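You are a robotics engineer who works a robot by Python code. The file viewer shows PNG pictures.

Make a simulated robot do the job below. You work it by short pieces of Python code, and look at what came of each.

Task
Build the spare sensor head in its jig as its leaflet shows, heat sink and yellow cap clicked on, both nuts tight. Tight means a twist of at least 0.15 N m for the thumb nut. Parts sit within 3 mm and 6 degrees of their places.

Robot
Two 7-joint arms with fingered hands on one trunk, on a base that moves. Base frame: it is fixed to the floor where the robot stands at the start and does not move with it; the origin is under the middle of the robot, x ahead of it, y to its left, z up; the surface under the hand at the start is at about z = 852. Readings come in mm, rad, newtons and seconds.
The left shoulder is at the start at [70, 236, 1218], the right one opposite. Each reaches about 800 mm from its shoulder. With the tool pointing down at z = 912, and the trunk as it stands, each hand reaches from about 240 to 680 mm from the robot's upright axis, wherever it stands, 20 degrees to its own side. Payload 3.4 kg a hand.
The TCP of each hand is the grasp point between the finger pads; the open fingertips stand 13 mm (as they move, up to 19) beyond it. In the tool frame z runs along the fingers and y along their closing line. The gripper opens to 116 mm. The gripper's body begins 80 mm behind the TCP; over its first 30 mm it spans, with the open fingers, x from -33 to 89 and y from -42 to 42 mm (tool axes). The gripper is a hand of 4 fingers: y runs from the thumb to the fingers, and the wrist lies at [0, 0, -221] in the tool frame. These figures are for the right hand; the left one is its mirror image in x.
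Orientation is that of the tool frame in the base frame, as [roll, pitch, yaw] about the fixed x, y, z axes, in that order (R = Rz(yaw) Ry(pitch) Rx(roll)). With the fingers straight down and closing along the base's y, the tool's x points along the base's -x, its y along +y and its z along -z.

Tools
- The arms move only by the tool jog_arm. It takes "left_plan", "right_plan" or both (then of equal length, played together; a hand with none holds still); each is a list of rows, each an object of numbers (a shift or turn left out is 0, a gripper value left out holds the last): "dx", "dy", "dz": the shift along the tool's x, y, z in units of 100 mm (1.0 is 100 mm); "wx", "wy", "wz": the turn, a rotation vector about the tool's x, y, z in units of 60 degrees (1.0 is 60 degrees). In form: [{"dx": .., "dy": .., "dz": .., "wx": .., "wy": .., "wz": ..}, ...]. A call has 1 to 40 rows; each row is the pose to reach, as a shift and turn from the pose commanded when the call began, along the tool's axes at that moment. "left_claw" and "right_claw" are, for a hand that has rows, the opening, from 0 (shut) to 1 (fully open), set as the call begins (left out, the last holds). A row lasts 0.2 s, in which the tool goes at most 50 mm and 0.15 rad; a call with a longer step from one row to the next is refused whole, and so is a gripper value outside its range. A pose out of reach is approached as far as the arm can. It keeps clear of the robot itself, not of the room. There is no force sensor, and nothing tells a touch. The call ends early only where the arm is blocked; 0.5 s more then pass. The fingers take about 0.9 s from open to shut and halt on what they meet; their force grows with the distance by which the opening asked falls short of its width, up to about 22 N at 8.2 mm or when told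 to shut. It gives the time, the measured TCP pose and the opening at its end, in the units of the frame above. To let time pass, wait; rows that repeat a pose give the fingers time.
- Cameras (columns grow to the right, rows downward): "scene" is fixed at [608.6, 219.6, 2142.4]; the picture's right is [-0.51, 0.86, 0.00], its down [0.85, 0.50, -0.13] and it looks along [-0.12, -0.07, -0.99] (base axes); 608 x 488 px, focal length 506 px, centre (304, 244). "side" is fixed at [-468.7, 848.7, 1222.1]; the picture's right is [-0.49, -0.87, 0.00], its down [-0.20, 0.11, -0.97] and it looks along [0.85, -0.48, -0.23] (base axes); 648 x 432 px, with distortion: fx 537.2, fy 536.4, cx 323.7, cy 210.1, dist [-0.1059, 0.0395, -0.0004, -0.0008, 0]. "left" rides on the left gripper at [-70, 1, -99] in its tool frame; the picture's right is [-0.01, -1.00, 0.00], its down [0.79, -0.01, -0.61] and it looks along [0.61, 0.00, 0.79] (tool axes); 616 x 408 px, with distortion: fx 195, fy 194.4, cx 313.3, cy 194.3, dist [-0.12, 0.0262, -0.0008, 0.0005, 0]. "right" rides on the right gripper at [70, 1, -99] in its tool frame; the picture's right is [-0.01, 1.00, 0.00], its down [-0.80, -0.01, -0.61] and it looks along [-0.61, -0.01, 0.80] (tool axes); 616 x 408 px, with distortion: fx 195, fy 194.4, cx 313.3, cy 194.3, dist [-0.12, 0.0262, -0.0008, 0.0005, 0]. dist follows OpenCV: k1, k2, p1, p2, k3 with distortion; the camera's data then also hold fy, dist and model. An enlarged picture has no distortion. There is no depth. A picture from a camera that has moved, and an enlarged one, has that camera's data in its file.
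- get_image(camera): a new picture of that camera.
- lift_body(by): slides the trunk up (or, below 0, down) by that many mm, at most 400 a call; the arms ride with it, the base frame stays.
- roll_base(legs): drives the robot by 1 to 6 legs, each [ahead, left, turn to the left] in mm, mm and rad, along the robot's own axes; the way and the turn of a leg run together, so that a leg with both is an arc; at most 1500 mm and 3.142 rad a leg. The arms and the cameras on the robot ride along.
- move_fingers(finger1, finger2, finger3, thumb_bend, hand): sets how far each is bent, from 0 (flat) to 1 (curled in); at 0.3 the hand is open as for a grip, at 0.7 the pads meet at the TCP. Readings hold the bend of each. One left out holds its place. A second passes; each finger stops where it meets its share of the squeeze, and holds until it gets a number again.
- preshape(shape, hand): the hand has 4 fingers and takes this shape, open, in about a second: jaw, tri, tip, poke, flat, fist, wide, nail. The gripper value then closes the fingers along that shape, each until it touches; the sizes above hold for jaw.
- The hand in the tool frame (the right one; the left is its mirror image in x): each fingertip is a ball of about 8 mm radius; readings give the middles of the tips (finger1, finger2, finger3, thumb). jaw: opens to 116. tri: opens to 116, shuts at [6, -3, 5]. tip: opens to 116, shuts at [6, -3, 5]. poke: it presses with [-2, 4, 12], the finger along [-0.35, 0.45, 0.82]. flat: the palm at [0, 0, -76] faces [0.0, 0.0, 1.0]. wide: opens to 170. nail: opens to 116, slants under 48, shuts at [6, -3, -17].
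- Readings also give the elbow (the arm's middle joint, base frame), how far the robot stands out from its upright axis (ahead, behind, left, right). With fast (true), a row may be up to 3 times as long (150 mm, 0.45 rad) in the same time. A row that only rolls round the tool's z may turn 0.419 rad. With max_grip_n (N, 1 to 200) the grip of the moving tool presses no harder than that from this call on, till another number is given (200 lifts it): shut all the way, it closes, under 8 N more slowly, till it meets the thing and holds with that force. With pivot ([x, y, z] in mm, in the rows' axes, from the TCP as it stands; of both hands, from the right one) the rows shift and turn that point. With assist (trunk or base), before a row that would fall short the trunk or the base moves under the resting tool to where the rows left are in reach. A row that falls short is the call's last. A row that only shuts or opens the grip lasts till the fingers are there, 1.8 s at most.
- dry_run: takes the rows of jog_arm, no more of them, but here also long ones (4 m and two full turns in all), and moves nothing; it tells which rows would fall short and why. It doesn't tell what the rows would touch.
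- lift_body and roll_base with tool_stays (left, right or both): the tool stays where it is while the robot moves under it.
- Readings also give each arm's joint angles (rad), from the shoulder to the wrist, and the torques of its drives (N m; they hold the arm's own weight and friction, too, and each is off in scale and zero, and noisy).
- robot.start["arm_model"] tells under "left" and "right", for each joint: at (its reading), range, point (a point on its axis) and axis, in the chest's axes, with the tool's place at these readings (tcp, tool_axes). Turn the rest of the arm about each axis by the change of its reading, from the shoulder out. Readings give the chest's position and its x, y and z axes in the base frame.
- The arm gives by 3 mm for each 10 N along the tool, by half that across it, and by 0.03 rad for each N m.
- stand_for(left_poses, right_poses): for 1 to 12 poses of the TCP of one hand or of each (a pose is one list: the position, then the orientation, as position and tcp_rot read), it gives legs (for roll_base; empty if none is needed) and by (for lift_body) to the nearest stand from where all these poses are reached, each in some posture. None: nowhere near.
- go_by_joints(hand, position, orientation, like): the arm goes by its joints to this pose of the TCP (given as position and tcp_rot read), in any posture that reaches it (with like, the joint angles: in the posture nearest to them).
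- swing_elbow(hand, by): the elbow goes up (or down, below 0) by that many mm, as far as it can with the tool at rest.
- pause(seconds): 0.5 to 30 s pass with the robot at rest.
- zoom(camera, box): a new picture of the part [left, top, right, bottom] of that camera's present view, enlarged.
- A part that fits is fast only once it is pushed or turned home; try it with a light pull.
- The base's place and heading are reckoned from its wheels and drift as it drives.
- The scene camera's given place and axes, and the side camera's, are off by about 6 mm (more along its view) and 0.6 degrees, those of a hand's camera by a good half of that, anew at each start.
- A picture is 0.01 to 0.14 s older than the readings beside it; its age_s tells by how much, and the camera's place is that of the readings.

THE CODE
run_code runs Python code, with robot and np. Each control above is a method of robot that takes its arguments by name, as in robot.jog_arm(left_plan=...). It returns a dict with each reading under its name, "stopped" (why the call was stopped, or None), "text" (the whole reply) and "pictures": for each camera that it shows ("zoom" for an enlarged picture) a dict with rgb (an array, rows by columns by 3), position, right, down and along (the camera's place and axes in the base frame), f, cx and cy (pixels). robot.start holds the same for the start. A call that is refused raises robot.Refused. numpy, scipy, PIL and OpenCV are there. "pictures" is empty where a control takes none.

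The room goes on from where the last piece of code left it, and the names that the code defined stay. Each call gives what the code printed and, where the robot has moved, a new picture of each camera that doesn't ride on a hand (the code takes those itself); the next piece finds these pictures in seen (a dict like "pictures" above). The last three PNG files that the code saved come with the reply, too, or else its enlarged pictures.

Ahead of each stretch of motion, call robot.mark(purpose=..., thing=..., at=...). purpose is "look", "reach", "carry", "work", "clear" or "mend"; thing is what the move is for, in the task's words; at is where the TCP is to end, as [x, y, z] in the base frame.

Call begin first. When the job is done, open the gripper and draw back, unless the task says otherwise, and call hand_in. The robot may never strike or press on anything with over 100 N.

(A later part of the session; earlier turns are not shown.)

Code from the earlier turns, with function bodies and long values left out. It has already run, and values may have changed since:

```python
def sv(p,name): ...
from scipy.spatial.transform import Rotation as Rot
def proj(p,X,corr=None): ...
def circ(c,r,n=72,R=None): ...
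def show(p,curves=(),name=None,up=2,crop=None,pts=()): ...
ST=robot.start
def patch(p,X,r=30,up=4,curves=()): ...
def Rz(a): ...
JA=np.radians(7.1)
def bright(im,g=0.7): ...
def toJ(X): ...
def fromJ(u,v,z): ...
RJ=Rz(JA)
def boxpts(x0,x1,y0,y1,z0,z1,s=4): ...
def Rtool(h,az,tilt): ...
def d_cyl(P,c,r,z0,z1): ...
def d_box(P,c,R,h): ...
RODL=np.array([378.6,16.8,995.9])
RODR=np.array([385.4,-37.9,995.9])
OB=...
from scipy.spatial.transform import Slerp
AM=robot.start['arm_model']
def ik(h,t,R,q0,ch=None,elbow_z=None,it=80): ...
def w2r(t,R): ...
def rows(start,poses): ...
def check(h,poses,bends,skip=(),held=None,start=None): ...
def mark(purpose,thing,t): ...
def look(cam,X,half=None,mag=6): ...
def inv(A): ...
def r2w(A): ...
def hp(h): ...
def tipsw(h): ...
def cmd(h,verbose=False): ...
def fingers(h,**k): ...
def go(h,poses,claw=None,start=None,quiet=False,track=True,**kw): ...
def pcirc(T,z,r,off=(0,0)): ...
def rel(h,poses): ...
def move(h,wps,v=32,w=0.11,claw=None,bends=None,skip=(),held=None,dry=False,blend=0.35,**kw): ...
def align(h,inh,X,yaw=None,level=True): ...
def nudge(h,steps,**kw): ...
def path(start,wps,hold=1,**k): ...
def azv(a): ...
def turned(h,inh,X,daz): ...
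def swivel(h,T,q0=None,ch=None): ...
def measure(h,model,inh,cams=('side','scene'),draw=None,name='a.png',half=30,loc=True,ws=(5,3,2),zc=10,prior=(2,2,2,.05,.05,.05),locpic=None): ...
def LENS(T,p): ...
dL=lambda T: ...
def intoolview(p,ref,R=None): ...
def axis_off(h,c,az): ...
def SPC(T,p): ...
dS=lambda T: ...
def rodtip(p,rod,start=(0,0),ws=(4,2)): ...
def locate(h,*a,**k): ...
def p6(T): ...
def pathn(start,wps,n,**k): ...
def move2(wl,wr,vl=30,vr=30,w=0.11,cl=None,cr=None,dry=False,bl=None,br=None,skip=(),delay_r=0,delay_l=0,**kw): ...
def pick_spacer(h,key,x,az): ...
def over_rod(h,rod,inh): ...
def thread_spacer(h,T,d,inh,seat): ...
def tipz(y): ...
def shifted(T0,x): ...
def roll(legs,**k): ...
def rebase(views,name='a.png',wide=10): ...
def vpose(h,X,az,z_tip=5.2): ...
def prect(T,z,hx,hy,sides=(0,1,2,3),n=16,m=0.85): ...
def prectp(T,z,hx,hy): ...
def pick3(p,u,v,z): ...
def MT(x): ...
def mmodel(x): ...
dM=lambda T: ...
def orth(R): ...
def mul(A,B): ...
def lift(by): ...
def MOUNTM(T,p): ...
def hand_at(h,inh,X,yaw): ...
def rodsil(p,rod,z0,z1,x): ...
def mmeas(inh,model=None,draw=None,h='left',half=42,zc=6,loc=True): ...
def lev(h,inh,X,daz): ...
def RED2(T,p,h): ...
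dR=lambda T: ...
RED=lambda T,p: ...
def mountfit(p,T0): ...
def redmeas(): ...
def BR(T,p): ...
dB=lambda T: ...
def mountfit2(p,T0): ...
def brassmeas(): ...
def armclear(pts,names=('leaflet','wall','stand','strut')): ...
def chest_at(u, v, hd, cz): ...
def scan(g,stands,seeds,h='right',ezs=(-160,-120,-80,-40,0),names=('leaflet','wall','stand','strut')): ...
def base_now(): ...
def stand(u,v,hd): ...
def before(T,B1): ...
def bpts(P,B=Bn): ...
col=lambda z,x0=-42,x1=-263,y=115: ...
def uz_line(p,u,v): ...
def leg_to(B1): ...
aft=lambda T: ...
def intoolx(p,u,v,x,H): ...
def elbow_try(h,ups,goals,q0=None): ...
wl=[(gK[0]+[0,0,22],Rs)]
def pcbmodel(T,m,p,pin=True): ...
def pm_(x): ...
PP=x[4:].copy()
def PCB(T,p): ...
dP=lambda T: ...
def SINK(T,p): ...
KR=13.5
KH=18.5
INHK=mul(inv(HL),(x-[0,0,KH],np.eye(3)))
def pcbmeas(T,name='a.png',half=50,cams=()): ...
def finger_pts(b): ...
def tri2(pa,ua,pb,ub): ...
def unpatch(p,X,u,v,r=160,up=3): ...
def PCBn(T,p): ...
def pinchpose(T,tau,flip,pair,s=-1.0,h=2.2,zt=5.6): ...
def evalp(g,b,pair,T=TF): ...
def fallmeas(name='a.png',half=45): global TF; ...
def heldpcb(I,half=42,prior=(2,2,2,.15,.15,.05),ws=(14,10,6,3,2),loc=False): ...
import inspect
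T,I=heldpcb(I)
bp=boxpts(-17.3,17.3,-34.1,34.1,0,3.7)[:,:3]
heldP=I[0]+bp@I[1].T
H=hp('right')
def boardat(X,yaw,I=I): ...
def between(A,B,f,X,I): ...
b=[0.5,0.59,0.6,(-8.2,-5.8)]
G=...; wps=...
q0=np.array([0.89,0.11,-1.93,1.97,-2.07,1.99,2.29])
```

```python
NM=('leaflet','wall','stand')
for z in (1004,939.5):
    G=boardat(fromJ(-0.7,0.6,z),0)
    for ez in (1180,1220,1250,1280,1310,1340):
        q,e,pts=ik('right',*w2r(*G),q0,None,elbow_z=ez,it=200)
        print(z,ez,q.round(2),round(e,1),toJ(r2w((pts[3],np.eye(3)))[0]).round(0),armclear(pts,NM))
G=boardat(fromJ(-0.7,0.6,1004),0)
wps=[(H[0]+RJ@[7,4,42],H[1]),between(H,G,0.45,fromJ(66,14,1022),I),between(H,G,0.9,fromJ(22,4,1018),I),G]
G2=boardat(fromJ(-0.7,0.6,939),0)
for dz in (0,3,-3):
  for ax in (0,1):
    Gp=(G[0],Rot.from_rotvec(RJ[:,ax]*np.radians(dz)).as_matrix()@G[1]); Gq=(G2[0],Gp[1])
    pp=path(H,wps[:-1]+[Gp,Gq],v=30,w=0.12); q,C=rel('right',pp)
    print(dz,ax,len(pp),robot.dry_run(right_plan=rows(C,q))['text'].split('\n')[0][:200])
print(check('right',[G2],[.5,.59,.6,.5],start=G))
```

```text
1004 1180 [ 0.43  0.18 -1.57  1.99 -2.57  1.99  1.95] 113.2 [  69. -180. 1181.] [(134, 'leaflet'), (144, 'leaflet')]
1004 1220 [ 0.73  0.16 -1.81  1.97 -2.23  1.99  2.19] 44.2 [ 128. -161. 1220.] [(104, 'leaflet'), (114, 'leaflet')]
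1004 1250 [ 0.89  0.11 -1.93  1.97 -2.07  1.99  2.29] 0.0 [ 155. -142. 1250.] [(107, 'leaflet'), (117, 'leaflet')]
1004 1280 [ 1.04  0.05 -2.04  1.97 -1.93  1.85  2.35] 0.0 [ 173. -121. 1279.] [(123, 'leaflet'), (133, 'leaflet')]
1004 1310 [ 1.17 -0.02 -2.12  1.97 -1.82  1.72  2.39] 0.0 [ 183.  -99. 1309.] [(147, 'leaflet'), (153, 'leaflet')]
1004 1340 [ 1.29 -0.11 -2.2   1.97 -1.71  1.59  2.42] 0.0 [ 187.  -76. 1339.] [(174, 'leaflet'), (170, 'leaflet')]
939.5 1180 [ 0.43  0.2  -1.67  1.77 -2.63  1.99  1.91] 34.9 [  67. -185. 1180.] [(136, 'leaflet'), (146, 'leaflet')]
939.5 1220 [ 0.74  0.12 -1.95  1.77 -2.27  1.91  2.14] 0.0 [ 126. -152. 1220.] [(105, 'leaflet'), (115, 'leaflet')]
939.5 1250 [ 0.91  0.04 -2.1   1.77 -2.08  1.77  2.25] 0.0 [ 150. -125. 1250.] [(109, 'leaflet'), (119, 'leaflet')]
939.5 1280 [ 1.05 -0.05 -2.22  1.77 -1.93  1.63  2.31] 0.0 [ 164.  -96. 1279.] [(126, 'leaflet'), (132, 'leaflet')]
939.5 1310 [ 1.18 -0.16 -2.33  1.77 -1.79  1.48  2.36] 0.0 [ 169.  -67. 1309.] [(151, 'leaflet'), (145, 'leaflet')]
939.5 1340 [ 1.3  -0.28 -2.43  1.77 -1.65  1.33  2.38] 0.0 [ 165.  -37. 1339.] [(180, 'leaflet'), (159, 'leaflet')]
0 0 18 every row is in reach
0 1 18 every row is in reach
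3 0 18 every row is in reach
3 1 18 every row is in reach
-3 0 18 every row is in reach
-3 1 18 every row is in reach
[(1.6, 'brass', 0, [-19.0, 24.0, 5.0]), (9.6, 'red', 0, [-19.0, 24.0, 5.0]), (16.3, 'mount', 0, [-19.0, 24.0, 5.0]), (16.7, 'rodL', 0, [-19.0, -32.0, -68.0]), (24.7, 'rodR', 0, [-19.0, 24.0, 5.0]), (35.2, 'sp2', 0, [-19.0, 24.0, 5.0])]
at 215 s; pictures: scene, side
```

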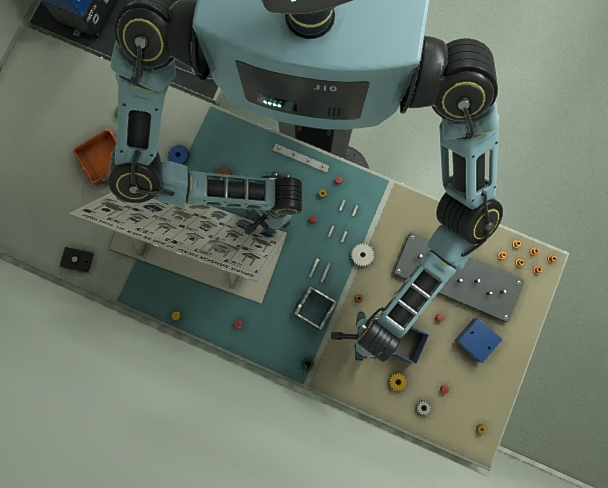

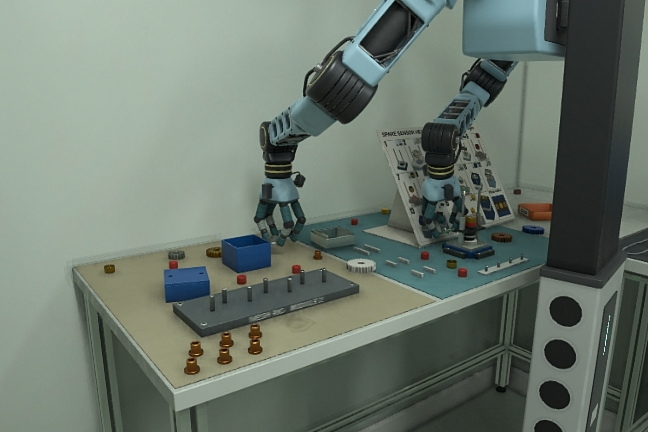

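```python
H=hp('right'); G=boardat(fromJ(-0.7,0.6,1003),0)
wps=[(H[0]+RJ@[7,4,42],H[1]),between(H,G,0.45,fromJ(66,14,1022),I),between(H,G,0.9,fromJ(22,4,1018),I),G]
mark('carry','green board',G[0])
move('right',wps,v=30,w=0.12)
fingers('right',thumb_bend=0.5)
T,I=mmeas(I,PCBn,dP,h='right',half=46)
tp=(tipsw('right')-T[0])@T[1]; print(tp.round(1))
```

```text
right 16 rows t=218.6 at [   1.96  -13.8  1018.56] err [ 1.82 -0.62  0.22] mm [ 0.05  0.   -0.06] deg grip 14.5 elbow [ 181. -109. 1298.] chest 1431.4 q [ 1.11  0.01 -2.09  1.97 -1.87  1.77  2.38]
t 219.9 bend [0.5, 0.59, 0.6, 0.51] tips [[18.8, 35.9, 4.9], [-19.2, 24.3, 6.0], [-18.9, -22.1, 8.0], [18.3, -37.2, 4.9]] w 58.5
locate right [('jf_r', 0.2), ('jn_r', 0.2)] shift [-0.5  -0.09  0.49] mm [-0.    0.02 -0.15] deg
[(153, 192, 0.47)] at [   0.74   -0.46 1000.98] tilt [-0.91  3.29] yaw -0.01 in tool [-20.88   1.75   8.19] torques [7.16, -1.22, 4.1, 3.39, 0.16, 0.47, -0.07]
[[-34.5 -34.2  19.9]
 [-22.7  -1.1   1.3]
 [ 23.8  -0.9   2.6]
 [ 38.5 -31.6  24.2]]
at 220 s; pictures: scene, side, a.png, b.png
```

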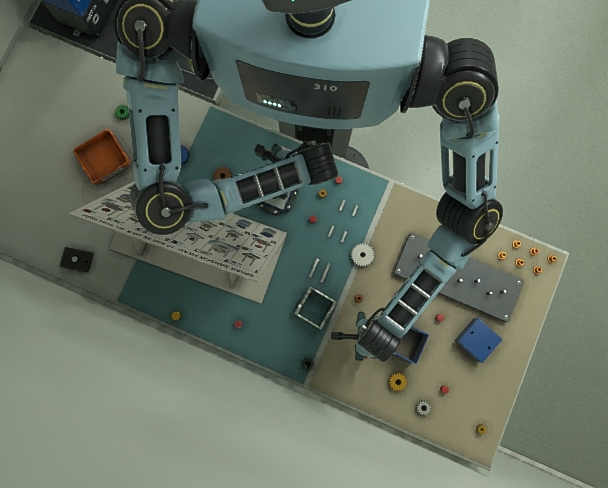

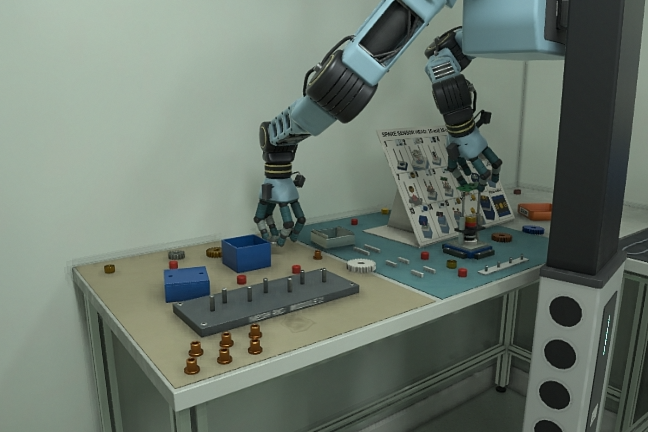

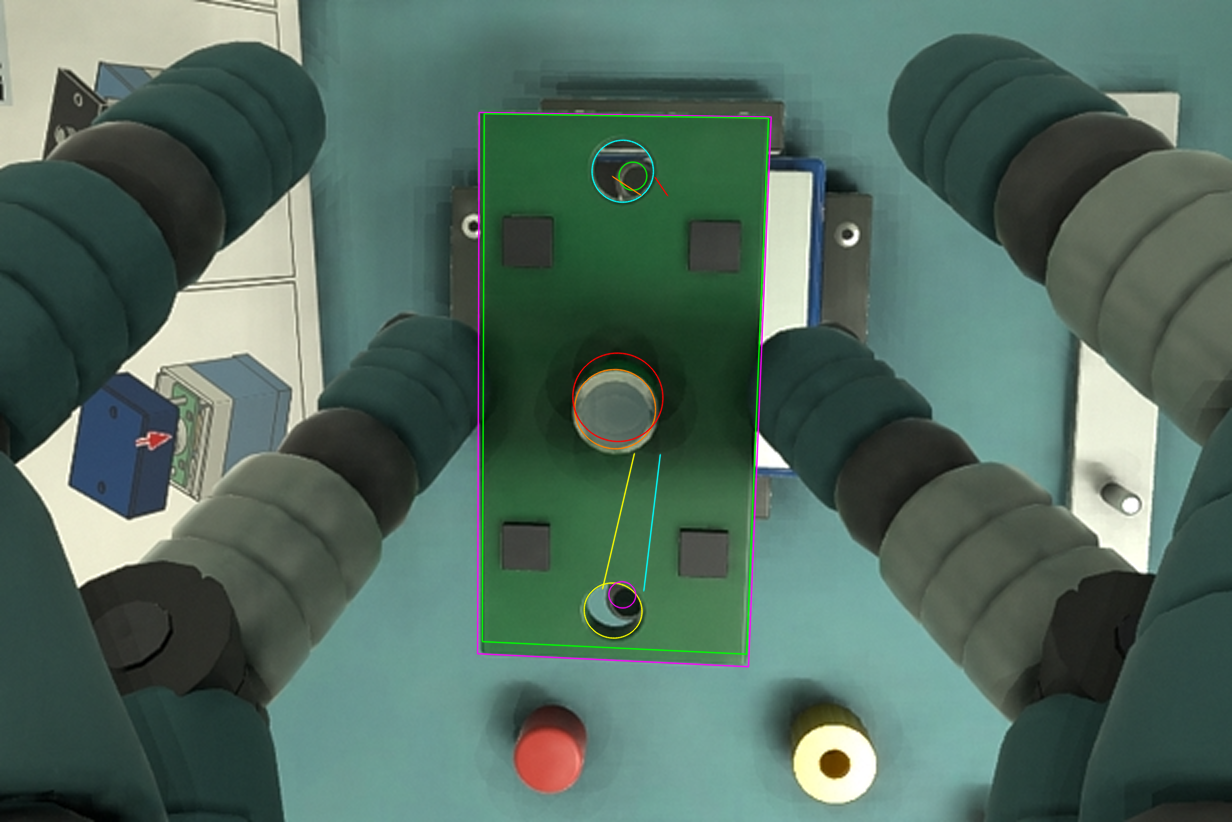

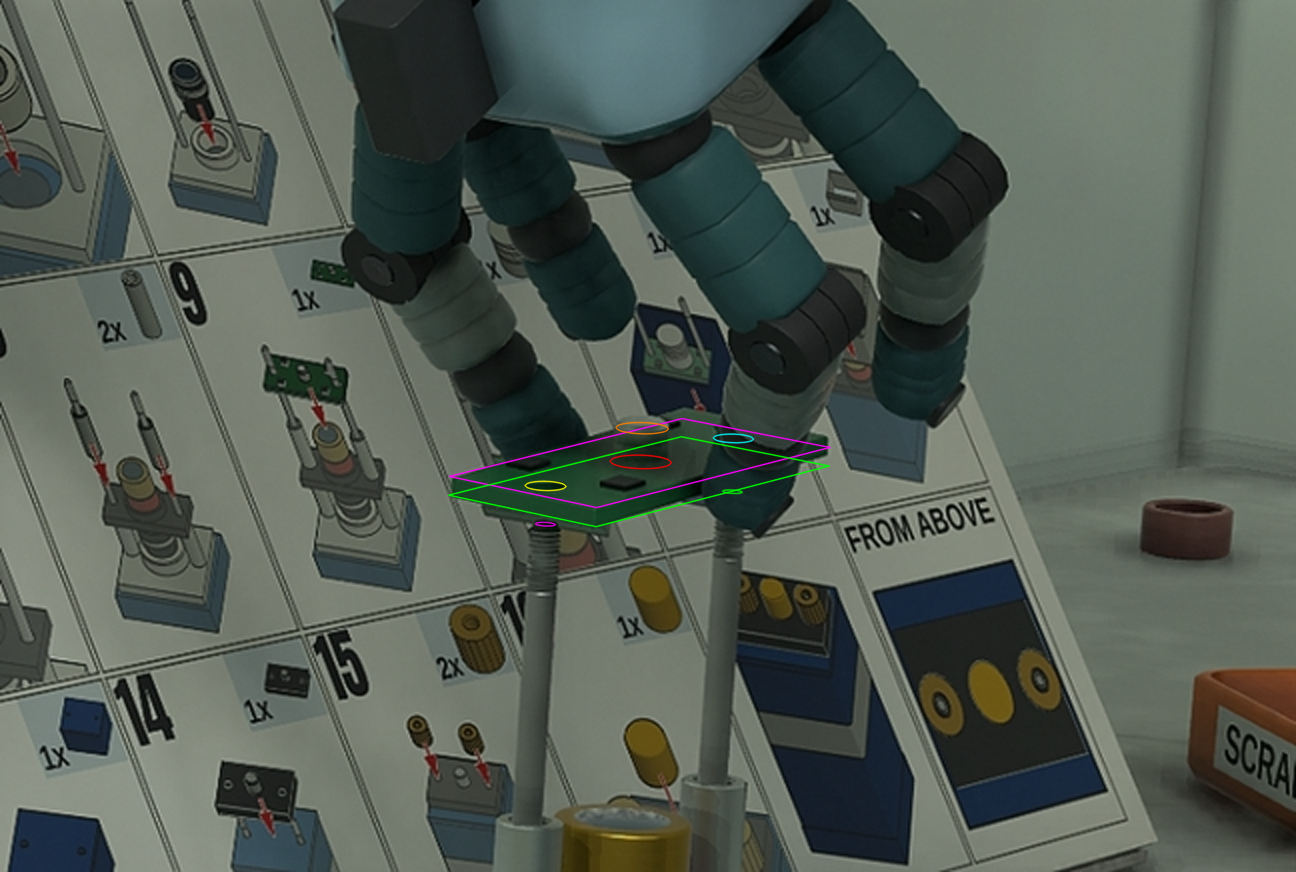

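```python
ims=[]; PR=[]
for s,rod in ((1,RODL),(-1,RODR)):
    p=look('right',rod,half=14); PR.append(p)
    ims.append(bright(show(p,[pcirc(T,PP[0],PP[3],(0,s*27.5)),pcirc(T,0,PP[3],(0,s*27.5)),circ(rod,1.78),circ(rod-[0,0,1],2.78)],up=1)))
    print(p['rgb'].shape,proj(p,rod),proj(p,rod+RJ@[1,0,0])-proj(p,rod),proj(p,rod+RJ@[0,1,0])-proj(p,rod))
ims=[]
for s,rod,p in ((1,RODL,PR[0]),(-1,RODR,PR[1])):
    ims.append(patch(p,rod,r=50,up=8,curves=[pcirc(T,PP[0],PP[3],(0,s*27.5)),pcirc(T,0,PP[3],(0,s*27.5)),circ(rod,1.78)]))
sv(bright(np.concatenate(ims,1)),'a.png')
```

```text
(411, 616, 3) [305.52 199.2 ] [-7.63 -0.38] [-0.19  7.44]
(411, 616, 3) [307.39 209.7 ] [-8.05 -0.15] [-0.2   8.12]
at 220 s; pictures: a.png
```

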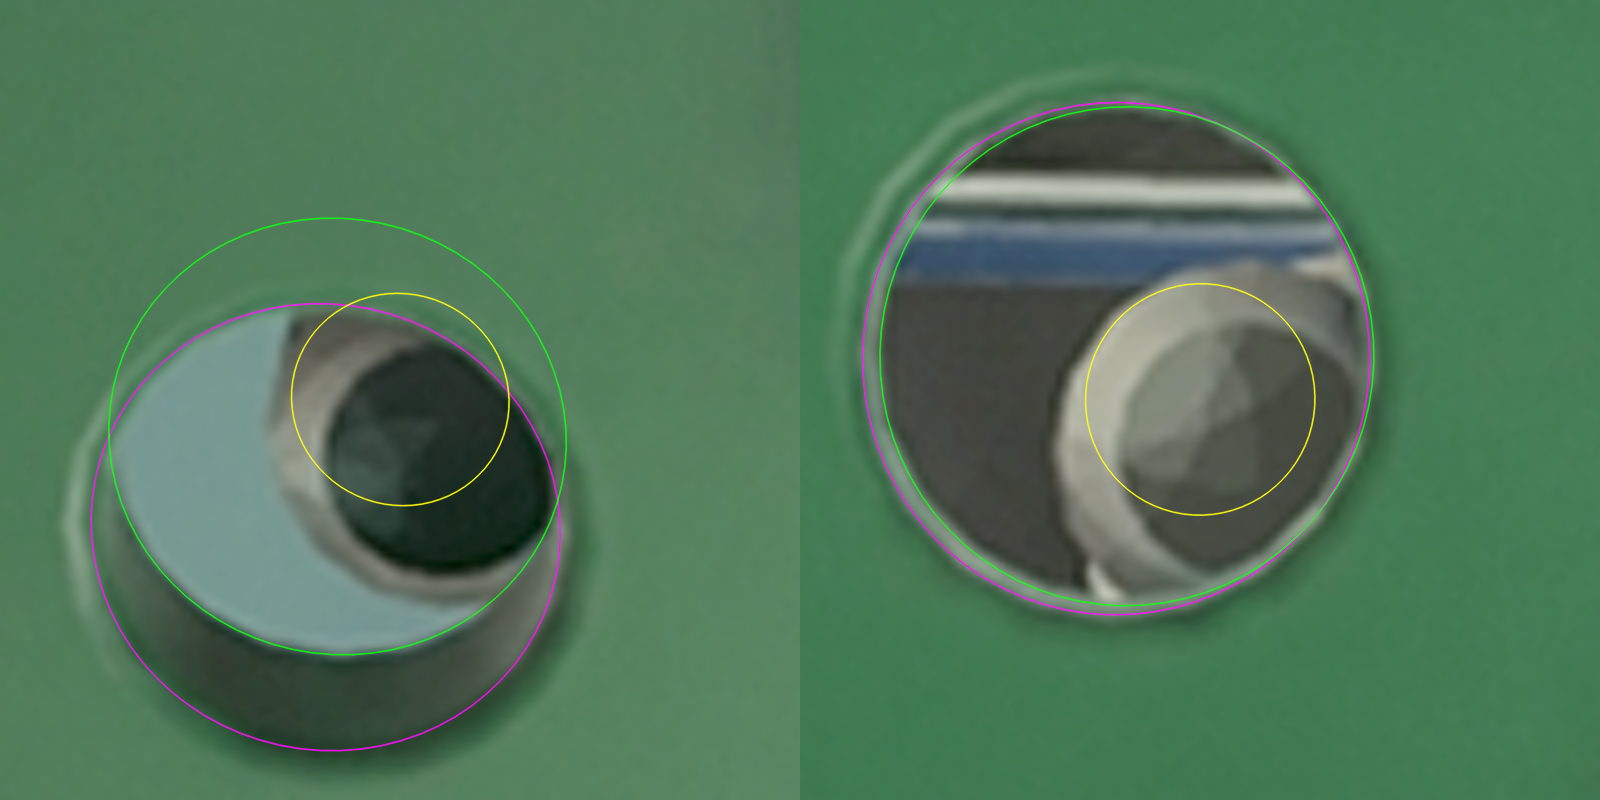

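```python
G=align('right',I,fromJ(-0.85,0.85,997.5),yaw=JA)
mark('carry','green board',G[0])
move('right',[G],v=10,w=0.05)
T,I=mmeas(I,PCBn,dP,h='right',half=46)
def holeview(T,h='right',t=PP[0],r=PP[3],name='a.png'):
    ims=[]
    for s,rod in ((1,RODL),(-1,RODR)):
        p=look(h,rod,half=14); ims.append(patch(p,rod,r=50,up=8,curves=[pcirc(T,t,r,(0,s*27.5)),pcirc(T,0,r,(0,s*27.5)),circ(rod,1.78),circ(rod+RJ@[-.72,.83,0],1.9)]))
    sv(bright(np.concatenate(ims,1)),name)
holeview(T); print(((tipsw('right')-T[0])@T[1]).round(1)[1:3])
```

```text
right 4 rows t=220.9 at [  -0.18  -13.19 1013.25] err [ 0.17 -0.14 -0.91] mm [ 0.19  0.1  -0.05] deg grip 58.8 elbow [ 182. -114. 1297.] chest 1431.4 q [ 1.12  0.05 -2.1   2.01 -1.91  1.72  2.38]
locate right [('jf_r', 0.2), ('jn_r', 0.1), ('jr_f', 0.1), ('jr_n', 0.4)] shift [-0.04 -0.4   1.2 ] mm [-0.01 -0.01 -0.19] deg
[(145, 192, 0.45)] at [ -1.04   0.86 997.42] tilt [ 1.07 -0.35] yaw -0.48 in tool [-20.85   1.41   7.91] torques [7.56, -0.8, 3.73, 3.63, 0.11, 0.36, -0.03]
[[-23.6  -1.2   2.9]
 [ 23.4  -0.9   2.8]]
at 221 s; pictures: scene, side, b.png, a.png
```

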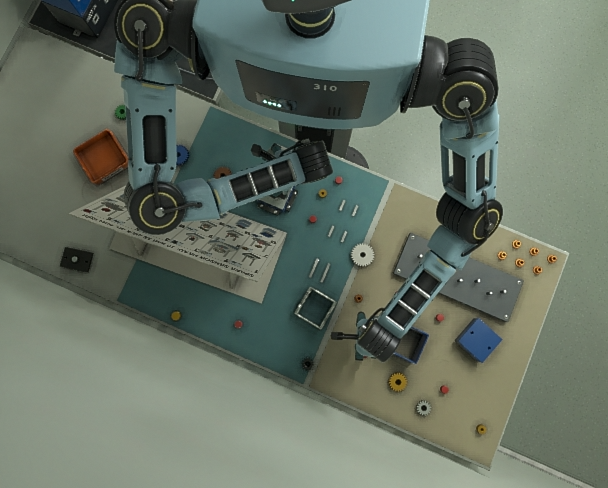

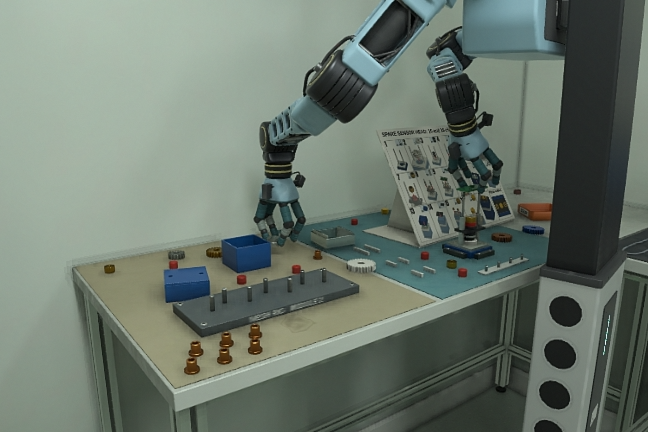

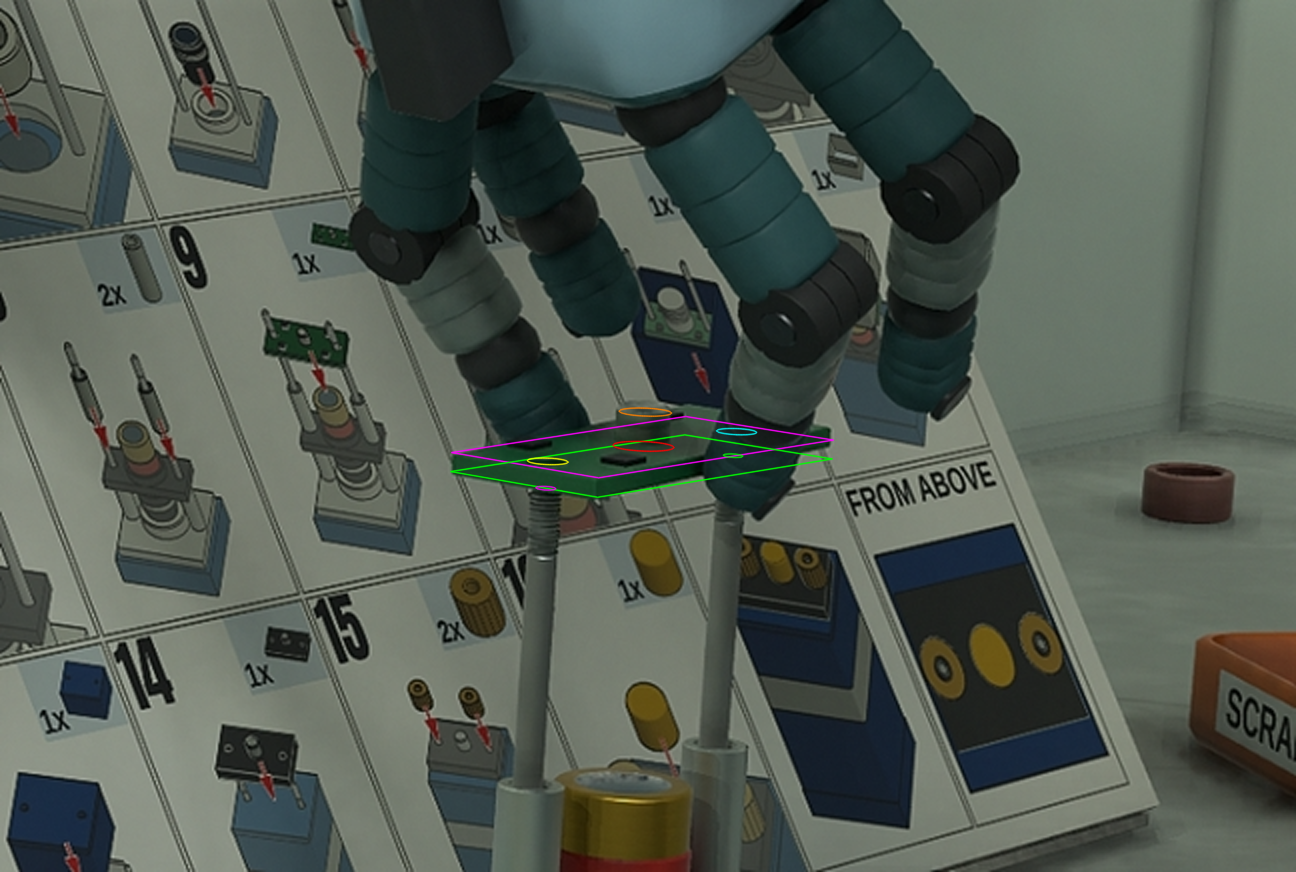

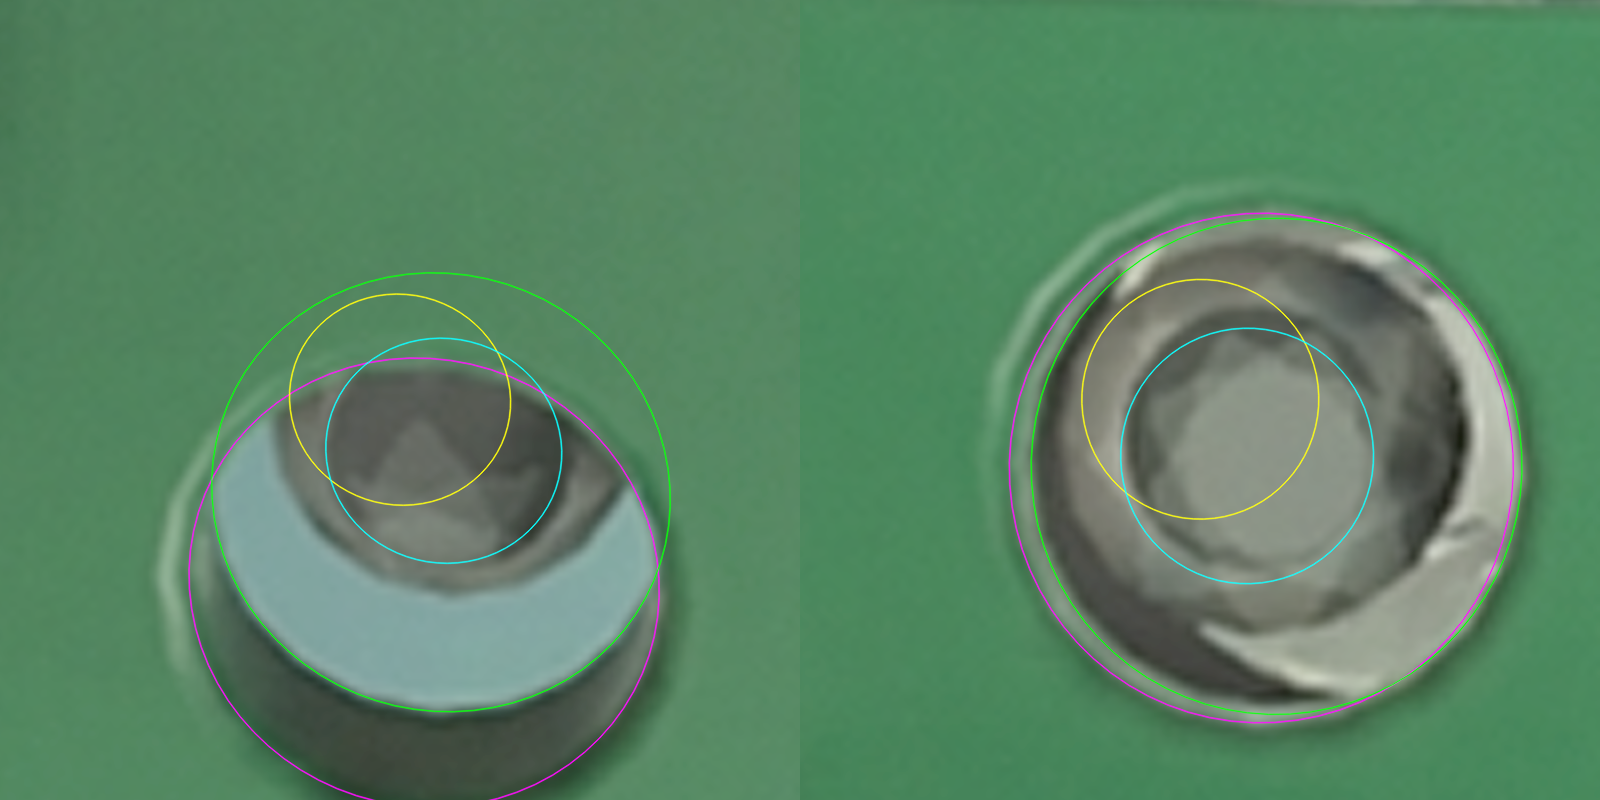

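```python
mark('carry','green board',hp('right')[0]-[0,0,57])
nudge('right',[[.1,-.3,-1.5],[.2,-.3,-3.5],[.2,-.3,-6],[.2,-.3,-10],[.2,-.4,-17],[.2,-.4,-26],[.2,-.5,-35],[.3,-.5,-43],[.3,-.5,-49],[.3,-.6,-53],[.3,-.6,-55.5],[.3,-.6,-56.5],[.3,-.6,-56.5]])
T,I=mmeas(I,PCBn,dP,h='right',half=46); print(((tipsw('right')-T[0])@T[1]).round(1)[1:3])
```

```text
right 13 rows t=223.8 at [ -0.14 -11.69 957.48] err [-0.41  2.13 -0.29] mm [0.04 0.09 0.11] deg grip 58.8 elbow [ 169. -112. 1278.] chest 1431.4 q [ 1.03  0.02 -2.19  1.84 -2.    1.62  2.31]
locate right [('jf_r', 0.3), ('jn_r', 0.1), ('jr_f', 0.0), ('jr_n', 0.4)] shift [-0.51 -1.19  1.03] mm [-0.02  0.   -0.23] deg
[(138, 192, 0.44)] at [ -1.68   1.43 941.48] tilt [2.18 3.15] yaw -0.14 in tool [-20.68   1.5    7.97] torques [7.16, -1.08, 3.84, 3.47, -0.06, 0.13, -0.09]
[[-23.5  -1.    2.4]
 [ 23.4  -1.    3.1]]
at 224 s; pictures: scene, side, a.png, b.png
```

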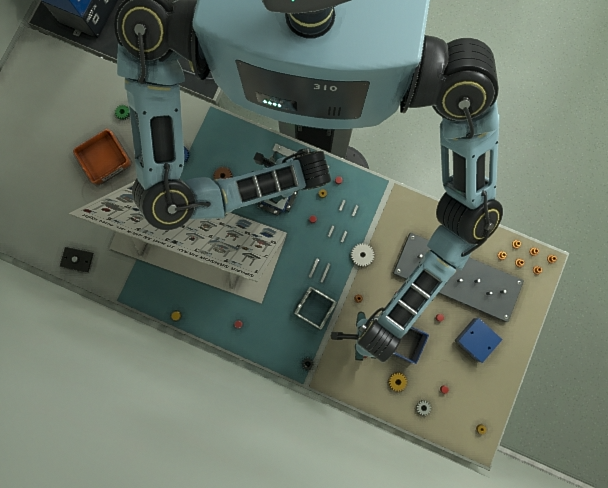

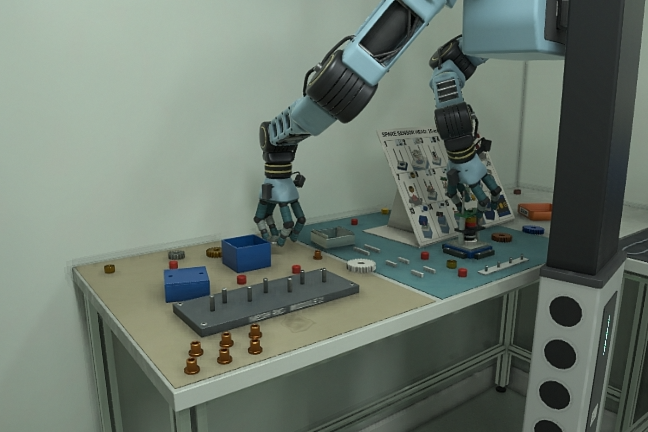

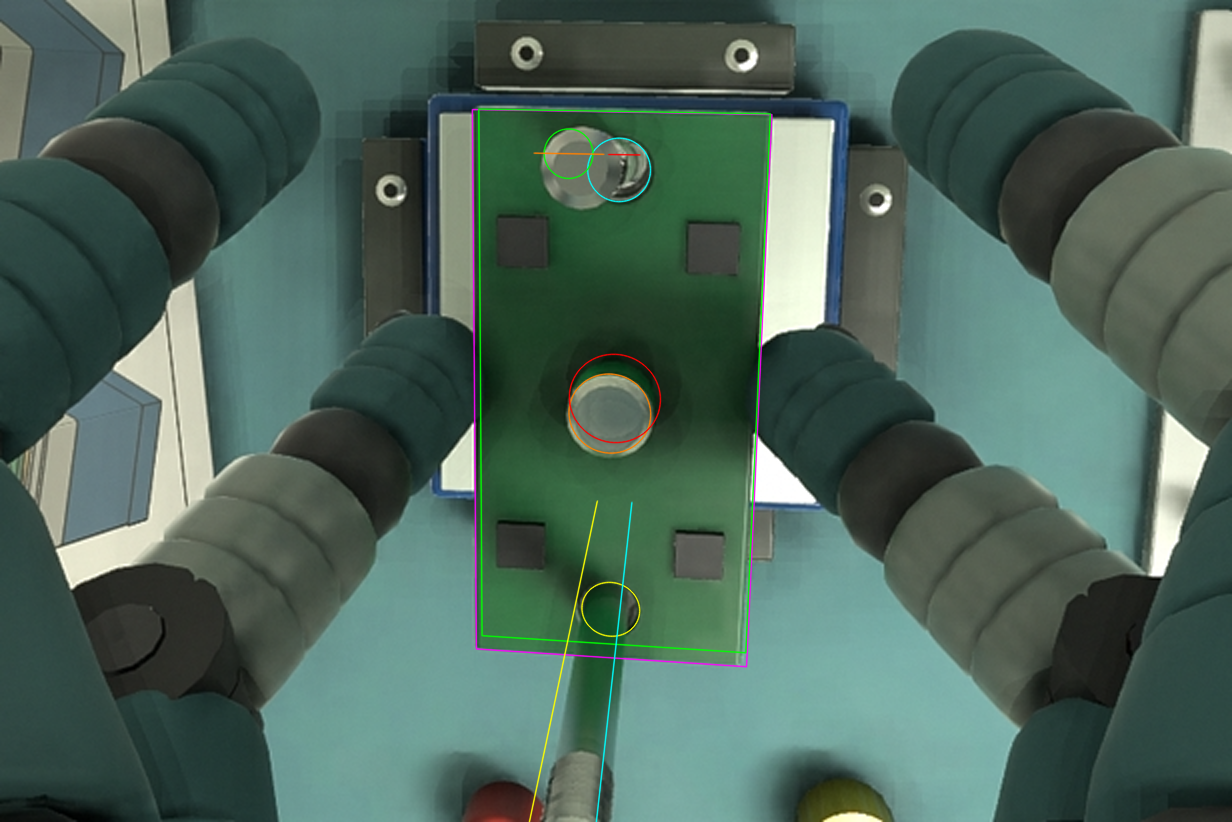

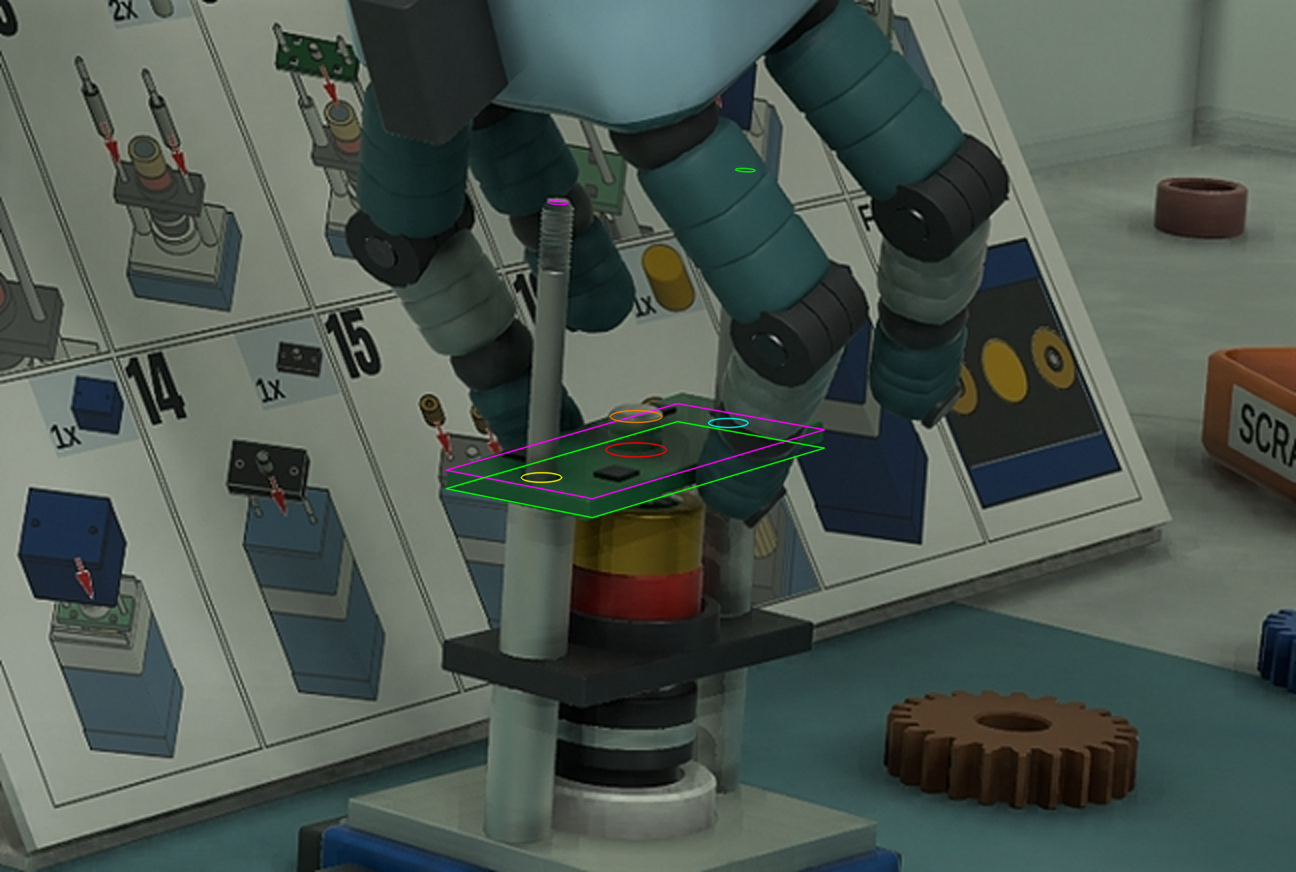

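```python
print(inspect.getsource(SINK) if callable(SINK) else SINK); print(INHK)
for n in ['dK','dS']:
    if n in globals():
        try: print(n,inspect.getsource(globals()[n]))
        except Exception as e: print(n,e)
OB['pcb']=lambda P:d_box(P,fromJ(-0.7,0.3,941.4),RJ,np.array([17.3,34.1,1.9]))
OB['pin']=lambda P:d_cyl(P,fromJ(-0.7,0.3,0)[:2],5.5,943,949.8)
HR=hp('right'); HL=hp('left')
wr=[(HR[0]+[0,0,72],HR[1]),(fromJ(10,-110,1065),Rtool('right',92,16)),(fromJ(40,-235,1070),Rtool('right',92,0))]
RL=Rtool('left',105,0); GL=align('left',INHK,fromJ(-0.7,0.3,1004)); GL=lev('left',INHK,fromJ(-0.7,0.3,958),-4)
print(toJ(GL[0]),azv(GL[1]) if callable(azv) else '')
wl=[(HL[0]+[0,0,70],HL[1]),(fromJ(150,230,1025),HL[1]),(GL[0]+RJ@[15,25,62],GL[1]),(GL[0]+[0,0,40],GL[1]),GL]
move2(wl,wr,vl=32,vr=32,dry=True,bl=[.57,.61,.62,.57],br=[.42]*4,delay_r=2,delay_l=3)
sv(bright(look('left',mul(HL,INHK)[0],half=45)['rgb']),'a.png')
```

```text
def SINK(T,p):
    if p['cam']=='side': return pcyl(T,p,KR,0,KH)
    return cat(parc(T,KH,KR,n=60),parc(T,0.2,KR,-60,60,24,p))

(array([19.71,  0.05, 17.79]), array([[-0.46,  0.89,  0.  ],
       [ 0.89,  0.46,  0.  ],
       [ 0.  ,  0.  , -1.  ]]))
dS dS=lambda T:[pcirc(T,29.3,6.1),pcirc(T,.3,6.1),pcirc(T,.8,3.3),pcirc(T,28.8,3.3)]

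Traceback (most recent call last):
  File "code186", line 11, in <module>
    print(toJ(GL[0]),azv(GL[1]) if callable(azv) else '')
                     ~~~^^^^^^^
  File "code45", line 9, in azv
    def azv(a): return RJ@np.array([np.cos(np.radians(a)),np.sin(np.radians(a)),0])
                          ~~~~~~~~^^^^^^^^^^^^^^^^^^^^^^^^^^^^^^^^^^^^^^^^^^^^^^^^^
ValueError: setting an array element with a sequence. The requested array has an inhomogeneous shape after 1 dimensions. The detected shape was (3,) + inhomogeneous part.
at 224 s; pictures: none, as the robot has not moved
```

```python
def azof(h,R):
    x=RJ.T@R[:,0]; x=-x if h=='right' else x; return np.degrees(np.arctan2(x[1],x[0]))%360
print(azof('left',HL[1]),azof('right',HR[1]),toJ(GL[0]))
dK=lambda T:[pcirc(T,KH,KR),pcirc(T,0,KR)]
wl=[(HL[0]+[0,0,70],HL[1]),(fromJ(150,230,1025),HL[1]),(GL[0]+RJ@[12,20,66],GL[1]),(GL[0]+[0,0,40],GL[1]),GL]
move2(wl,wr,vl=32,vr=32,dry=True,bl=[.57,.61,.62,.57],br=[.42]*4,delay_r=2,delay_l=3)
sp=boxpts(-13,13,-13,13,0,18.5)[:,:3]; heldK=INHK[0]+sp@INHK[1].T
print(check('left',path(HL,wl,v=32),[.57,.61,.62,.57],held=heldK,start=HL))
Tk=mul(HL,INHK); p=look('left',Tk[0]+[0,0,9],half=45); show(p,dK(Tk),name='a.png')
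```

```text
110.0016796213267 89.75411640228778 [  4.61 -18.7  975.77]
L clear [(11.4, 'rodR', 22, [-19.0, -27.0, 5.0]), (17.1, 'pin', 24, [19.0, -20.0, 5.0]), (18.8, 'rodL', 22, [19.0, 21.0, 5.0])]
R clear [(21.3, 'rodL', 0, [-19.0, -32.0, -72.0]), (23.0, 'pcb', 0, [-19.0, 49.0, 5.0]), (27.4, 'brass', 0, [-19.0, 49.0, 5.0])]
26 hands apart 86 left hand would fall short: row 19, 20, 21, 22, 23, 24, 25, 26 (row 19: the arm would meet the other arm; short by 12.0 mm and 0.0 rad; the last pose is in reach with the trunk moved by -550.0 mm; with assist the robot looks for a place from which the rows are in reach)
right hand would fall short: row 8, 9, 10, 11, 12, 13, 14, 15, 16, 17, 18, 19, 20, 21, 22, 23, 24, 25, 26 (row 8: the arm would meet the robot's body
left [ 0.3   0.04 -1.52  1.79 -2.84  1.75 -1.53] 0.0 elbow [ -75.  274. 1170.]
right [ 1.29  2.27 -2.31  2.49 -2.46  1.14  0.89] 206.5 elbow [-149. -442. 1457.]
[(8.2, 'held:pin', 21), (9.0, 'held:rodL', 18), (11.4, 'rodR', 19, [-19.0, -27.0, 5.0]), (11.6, 'held:rodR', 19), (14.7, 'held:pcb', 21), (17.1, 'pin', 21, [19.0, -20.0, 5.0])]
at 224 s; pictures: scene, side, a.png
```

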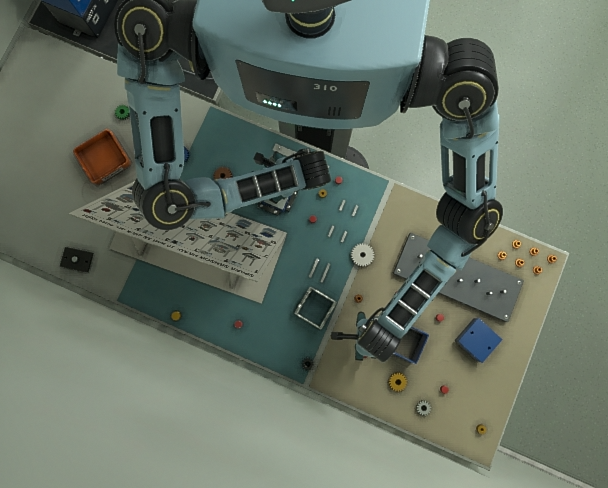

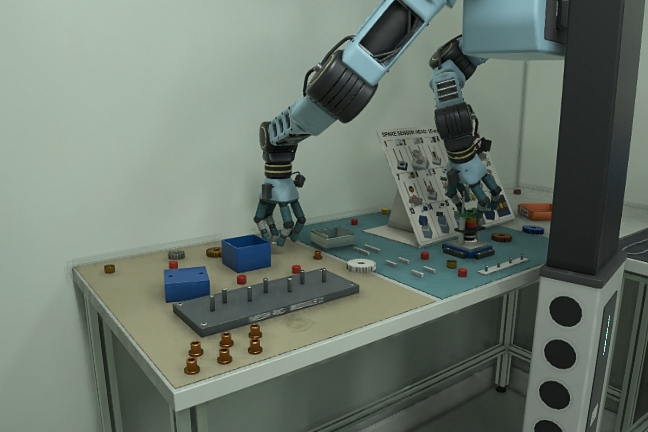

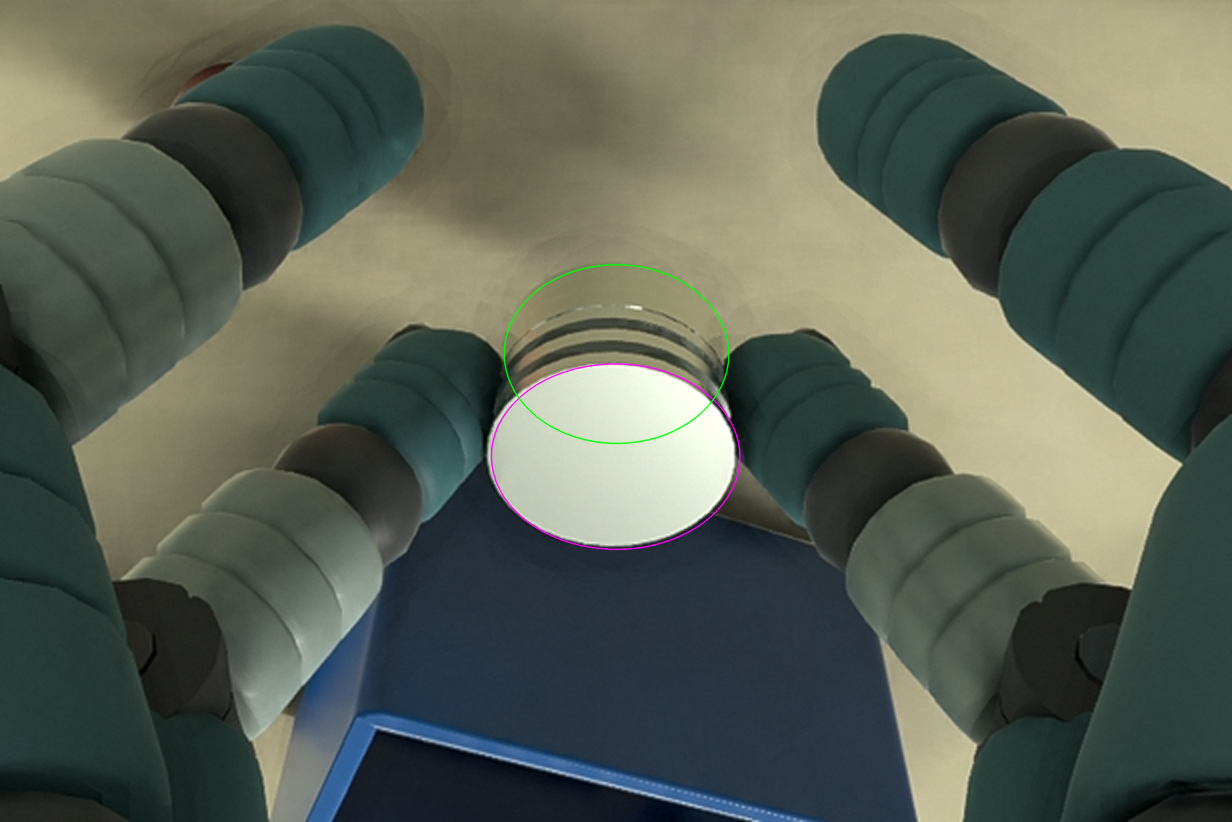

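```python
print(AM['right'].keys(), AM['right']['point'][:2] if 'point' in AM['right'] else '')
wr=[(HR[0]+RJ@[0,-12,30],HR[1]),(fromJ(14,-140,985),Rtool('right',90,24)),(fromJ(62,-300,965),Rtool('right',90,6))]
move('right',wr,v=32,bends=[.42]*4,dry=True)
move2(wl,wr,vl=32,vr=32,dry=True,bl=[.57,.61,.62,.57],br=[.42]*4,delay_r=2,delay_l=2)
```

```text
dict_keys(['at', 'range', 'point', 'axis', 'slides', 'tcp', 'tool_axes']) [[67.9, -171.0, 0.0], [67.9, -237.9, -0.1]]
clear [(22.4, 'rodL', 0, [-19.0, -32.0, -72.0]), (23.0, 'pcb', 0, [-19.0, 49.0, 5.0]), (27.9, 'brass', 0, [-19.0, 49.0, 5.0]), (32.5, 'red', 0, [-19.0, 49.0, 5.0])]
14 every row is in reach [ 1.33  1.74 -2.51  2.32 -2.62  0.89  1.28] 0.1 elbow [ -16. -461. 1416.]
L clear [(11.4, 'rodR', 21, [-19.0, -27.0, 5.0]), (17.1, 'pin', 23, [19.0, -20.0, 5.0]), (18.8, 'rodL', 21, [19.0, 21.0, 5.0])]
R clear [(21.3, 'rodL', 0, [-19.0, -32.0, -72.0]), (23.0, 'pcb', 0, [-19.0, 49.0, 5.0]), (27.4, 'brass', 0, [-19.0, 49.0, 5.0])]
25 hands apart 134 every row is in reach
left fingertips at the last pose, as now bent (base frame): [[422.0, -37.0, 972.0], [400.0, -5.0, 969.0], [364.0, -20.0, 970.0], [372.0, -57.0, 972.0]]
right fingertips at the last pose, as now bent (base frame): [[450.0, -324.0, 962.0], [458.0, -285.0, 959.0], [503.0, -279.0, 955.0], [523.0, -313.0, 962.0]]
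left [ 0.3   0.04 -1.52  1.79 -2.84  1.75 -1.53] 0.0 elbow [ -75.  274. 1170.]
right [ 1.33  1.74 -2.51  2.32 -2.62  0.89  1.28] 0.1 elbow [ -16. -461. 1416.]
at 224 s; pictures: scene, side
```

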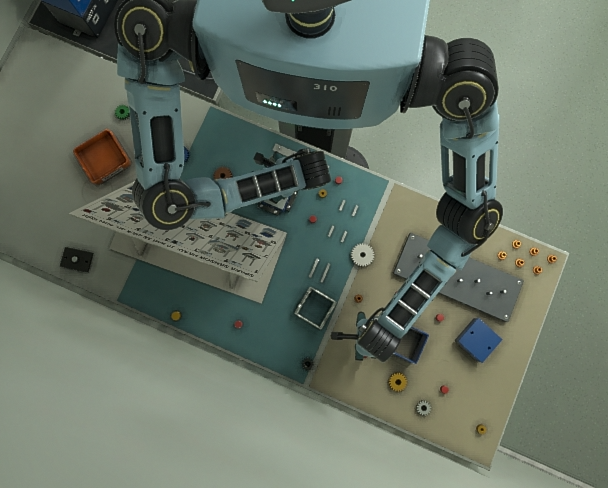

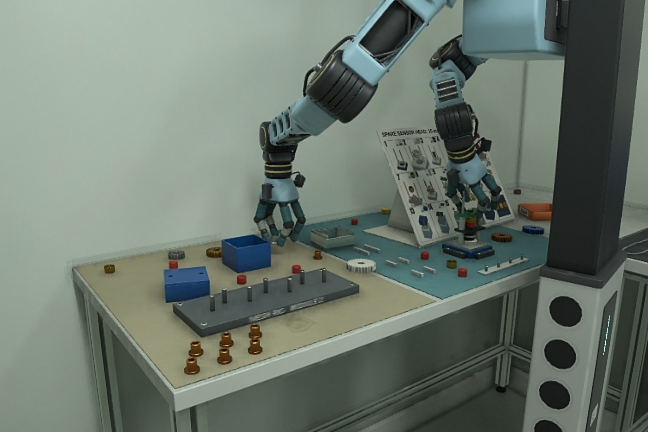

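```python
nudge('right',[[.3,-.4,-1.2],[.4,-.6,-1.8]])
HR=hp('right')
wr=[(HR[0]+RJ@[0,-12,32],HR[1]),(fromJ(14,-140,985),Rtool('right',90,24)),(fromJ(66,-305,962),Rtool('right',90,6))]
mark('clear','green board',wr[-1][0])
go('right',[cmd('right')]*2,claw=0.72)
mark('carry','heat sink',GL[0])
move2(wl,wr,vl=32,vr=32,delay_l=2)
TK,IK=mmeas(INHK,SINK,dK,h='left',half=48,zc=3)
```

```text
right 2 rows t=224.6 at [ -0.16 -13.84 957.58] err [-0.28  0.17  1.32] mm [0.04 0.1  0.04] deg grip 58.8 elbow [ 170. -116. 1279.] chest 1431.4 q [ 1.03  0.02 -2.19  1.84 -2.01  1.62  2.31]
right 2 rows t=226.3 at [ -0.04 -13.99 957.28] err [-0.03 -0.03  0.52] mm [0.03 0.06 0.03] deg grip 83.3 elbow [ 170. -116. 1279.] chest 1431.4 q [ 1.03  0.02 -2.19  1.84 -2.01  1.62  2.31]
left 25 rows t=232.3 at [  4.38 -19.99 977.74] err [-0.17 -0.97  1.86] mm [-0.24 -0.15 -0.03] deg grip 38.0 elbow [  23.  287. 1224.] chest 1430.8 q [ 0.76 -0.02 -1.86  1.79 -2.43  1.55 -1.16]
right 25 rows t=232.3 at [  68.51 -305.4   960.88] err [ 2.52 -0.11 -0.79] mm [ 0.13 -0.14  0.33] deg grip 83.6 elbow [   2. -458. 1422.] chest 1430.8 q [ 0.99  1.69 -2.19  2.3  -2.62  0.84  1.32]
locate left [('jf_r', 0.2), ('jl_f', 0.5), ('jn_l', 0.8), ('jn_r', 0.5), ('jr_f', 0.2), ('jr_n', 1.3)] shift [-0.32 -1.27 -0.42] mm [-0.01 -0.16 -0.01] deg
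[(74, 84, 0.25)] at [ -0.57  -3.47 959.6 ] tilt [-0.32  2.69] yaw -14.15 in tool [18.37  0.44 17.64] torques [5.38, -4.84, 3.91, 3.56, -0.02, -0.01, -0.05]
at 232 s; pictures: scene, side, a.png, b.png
```

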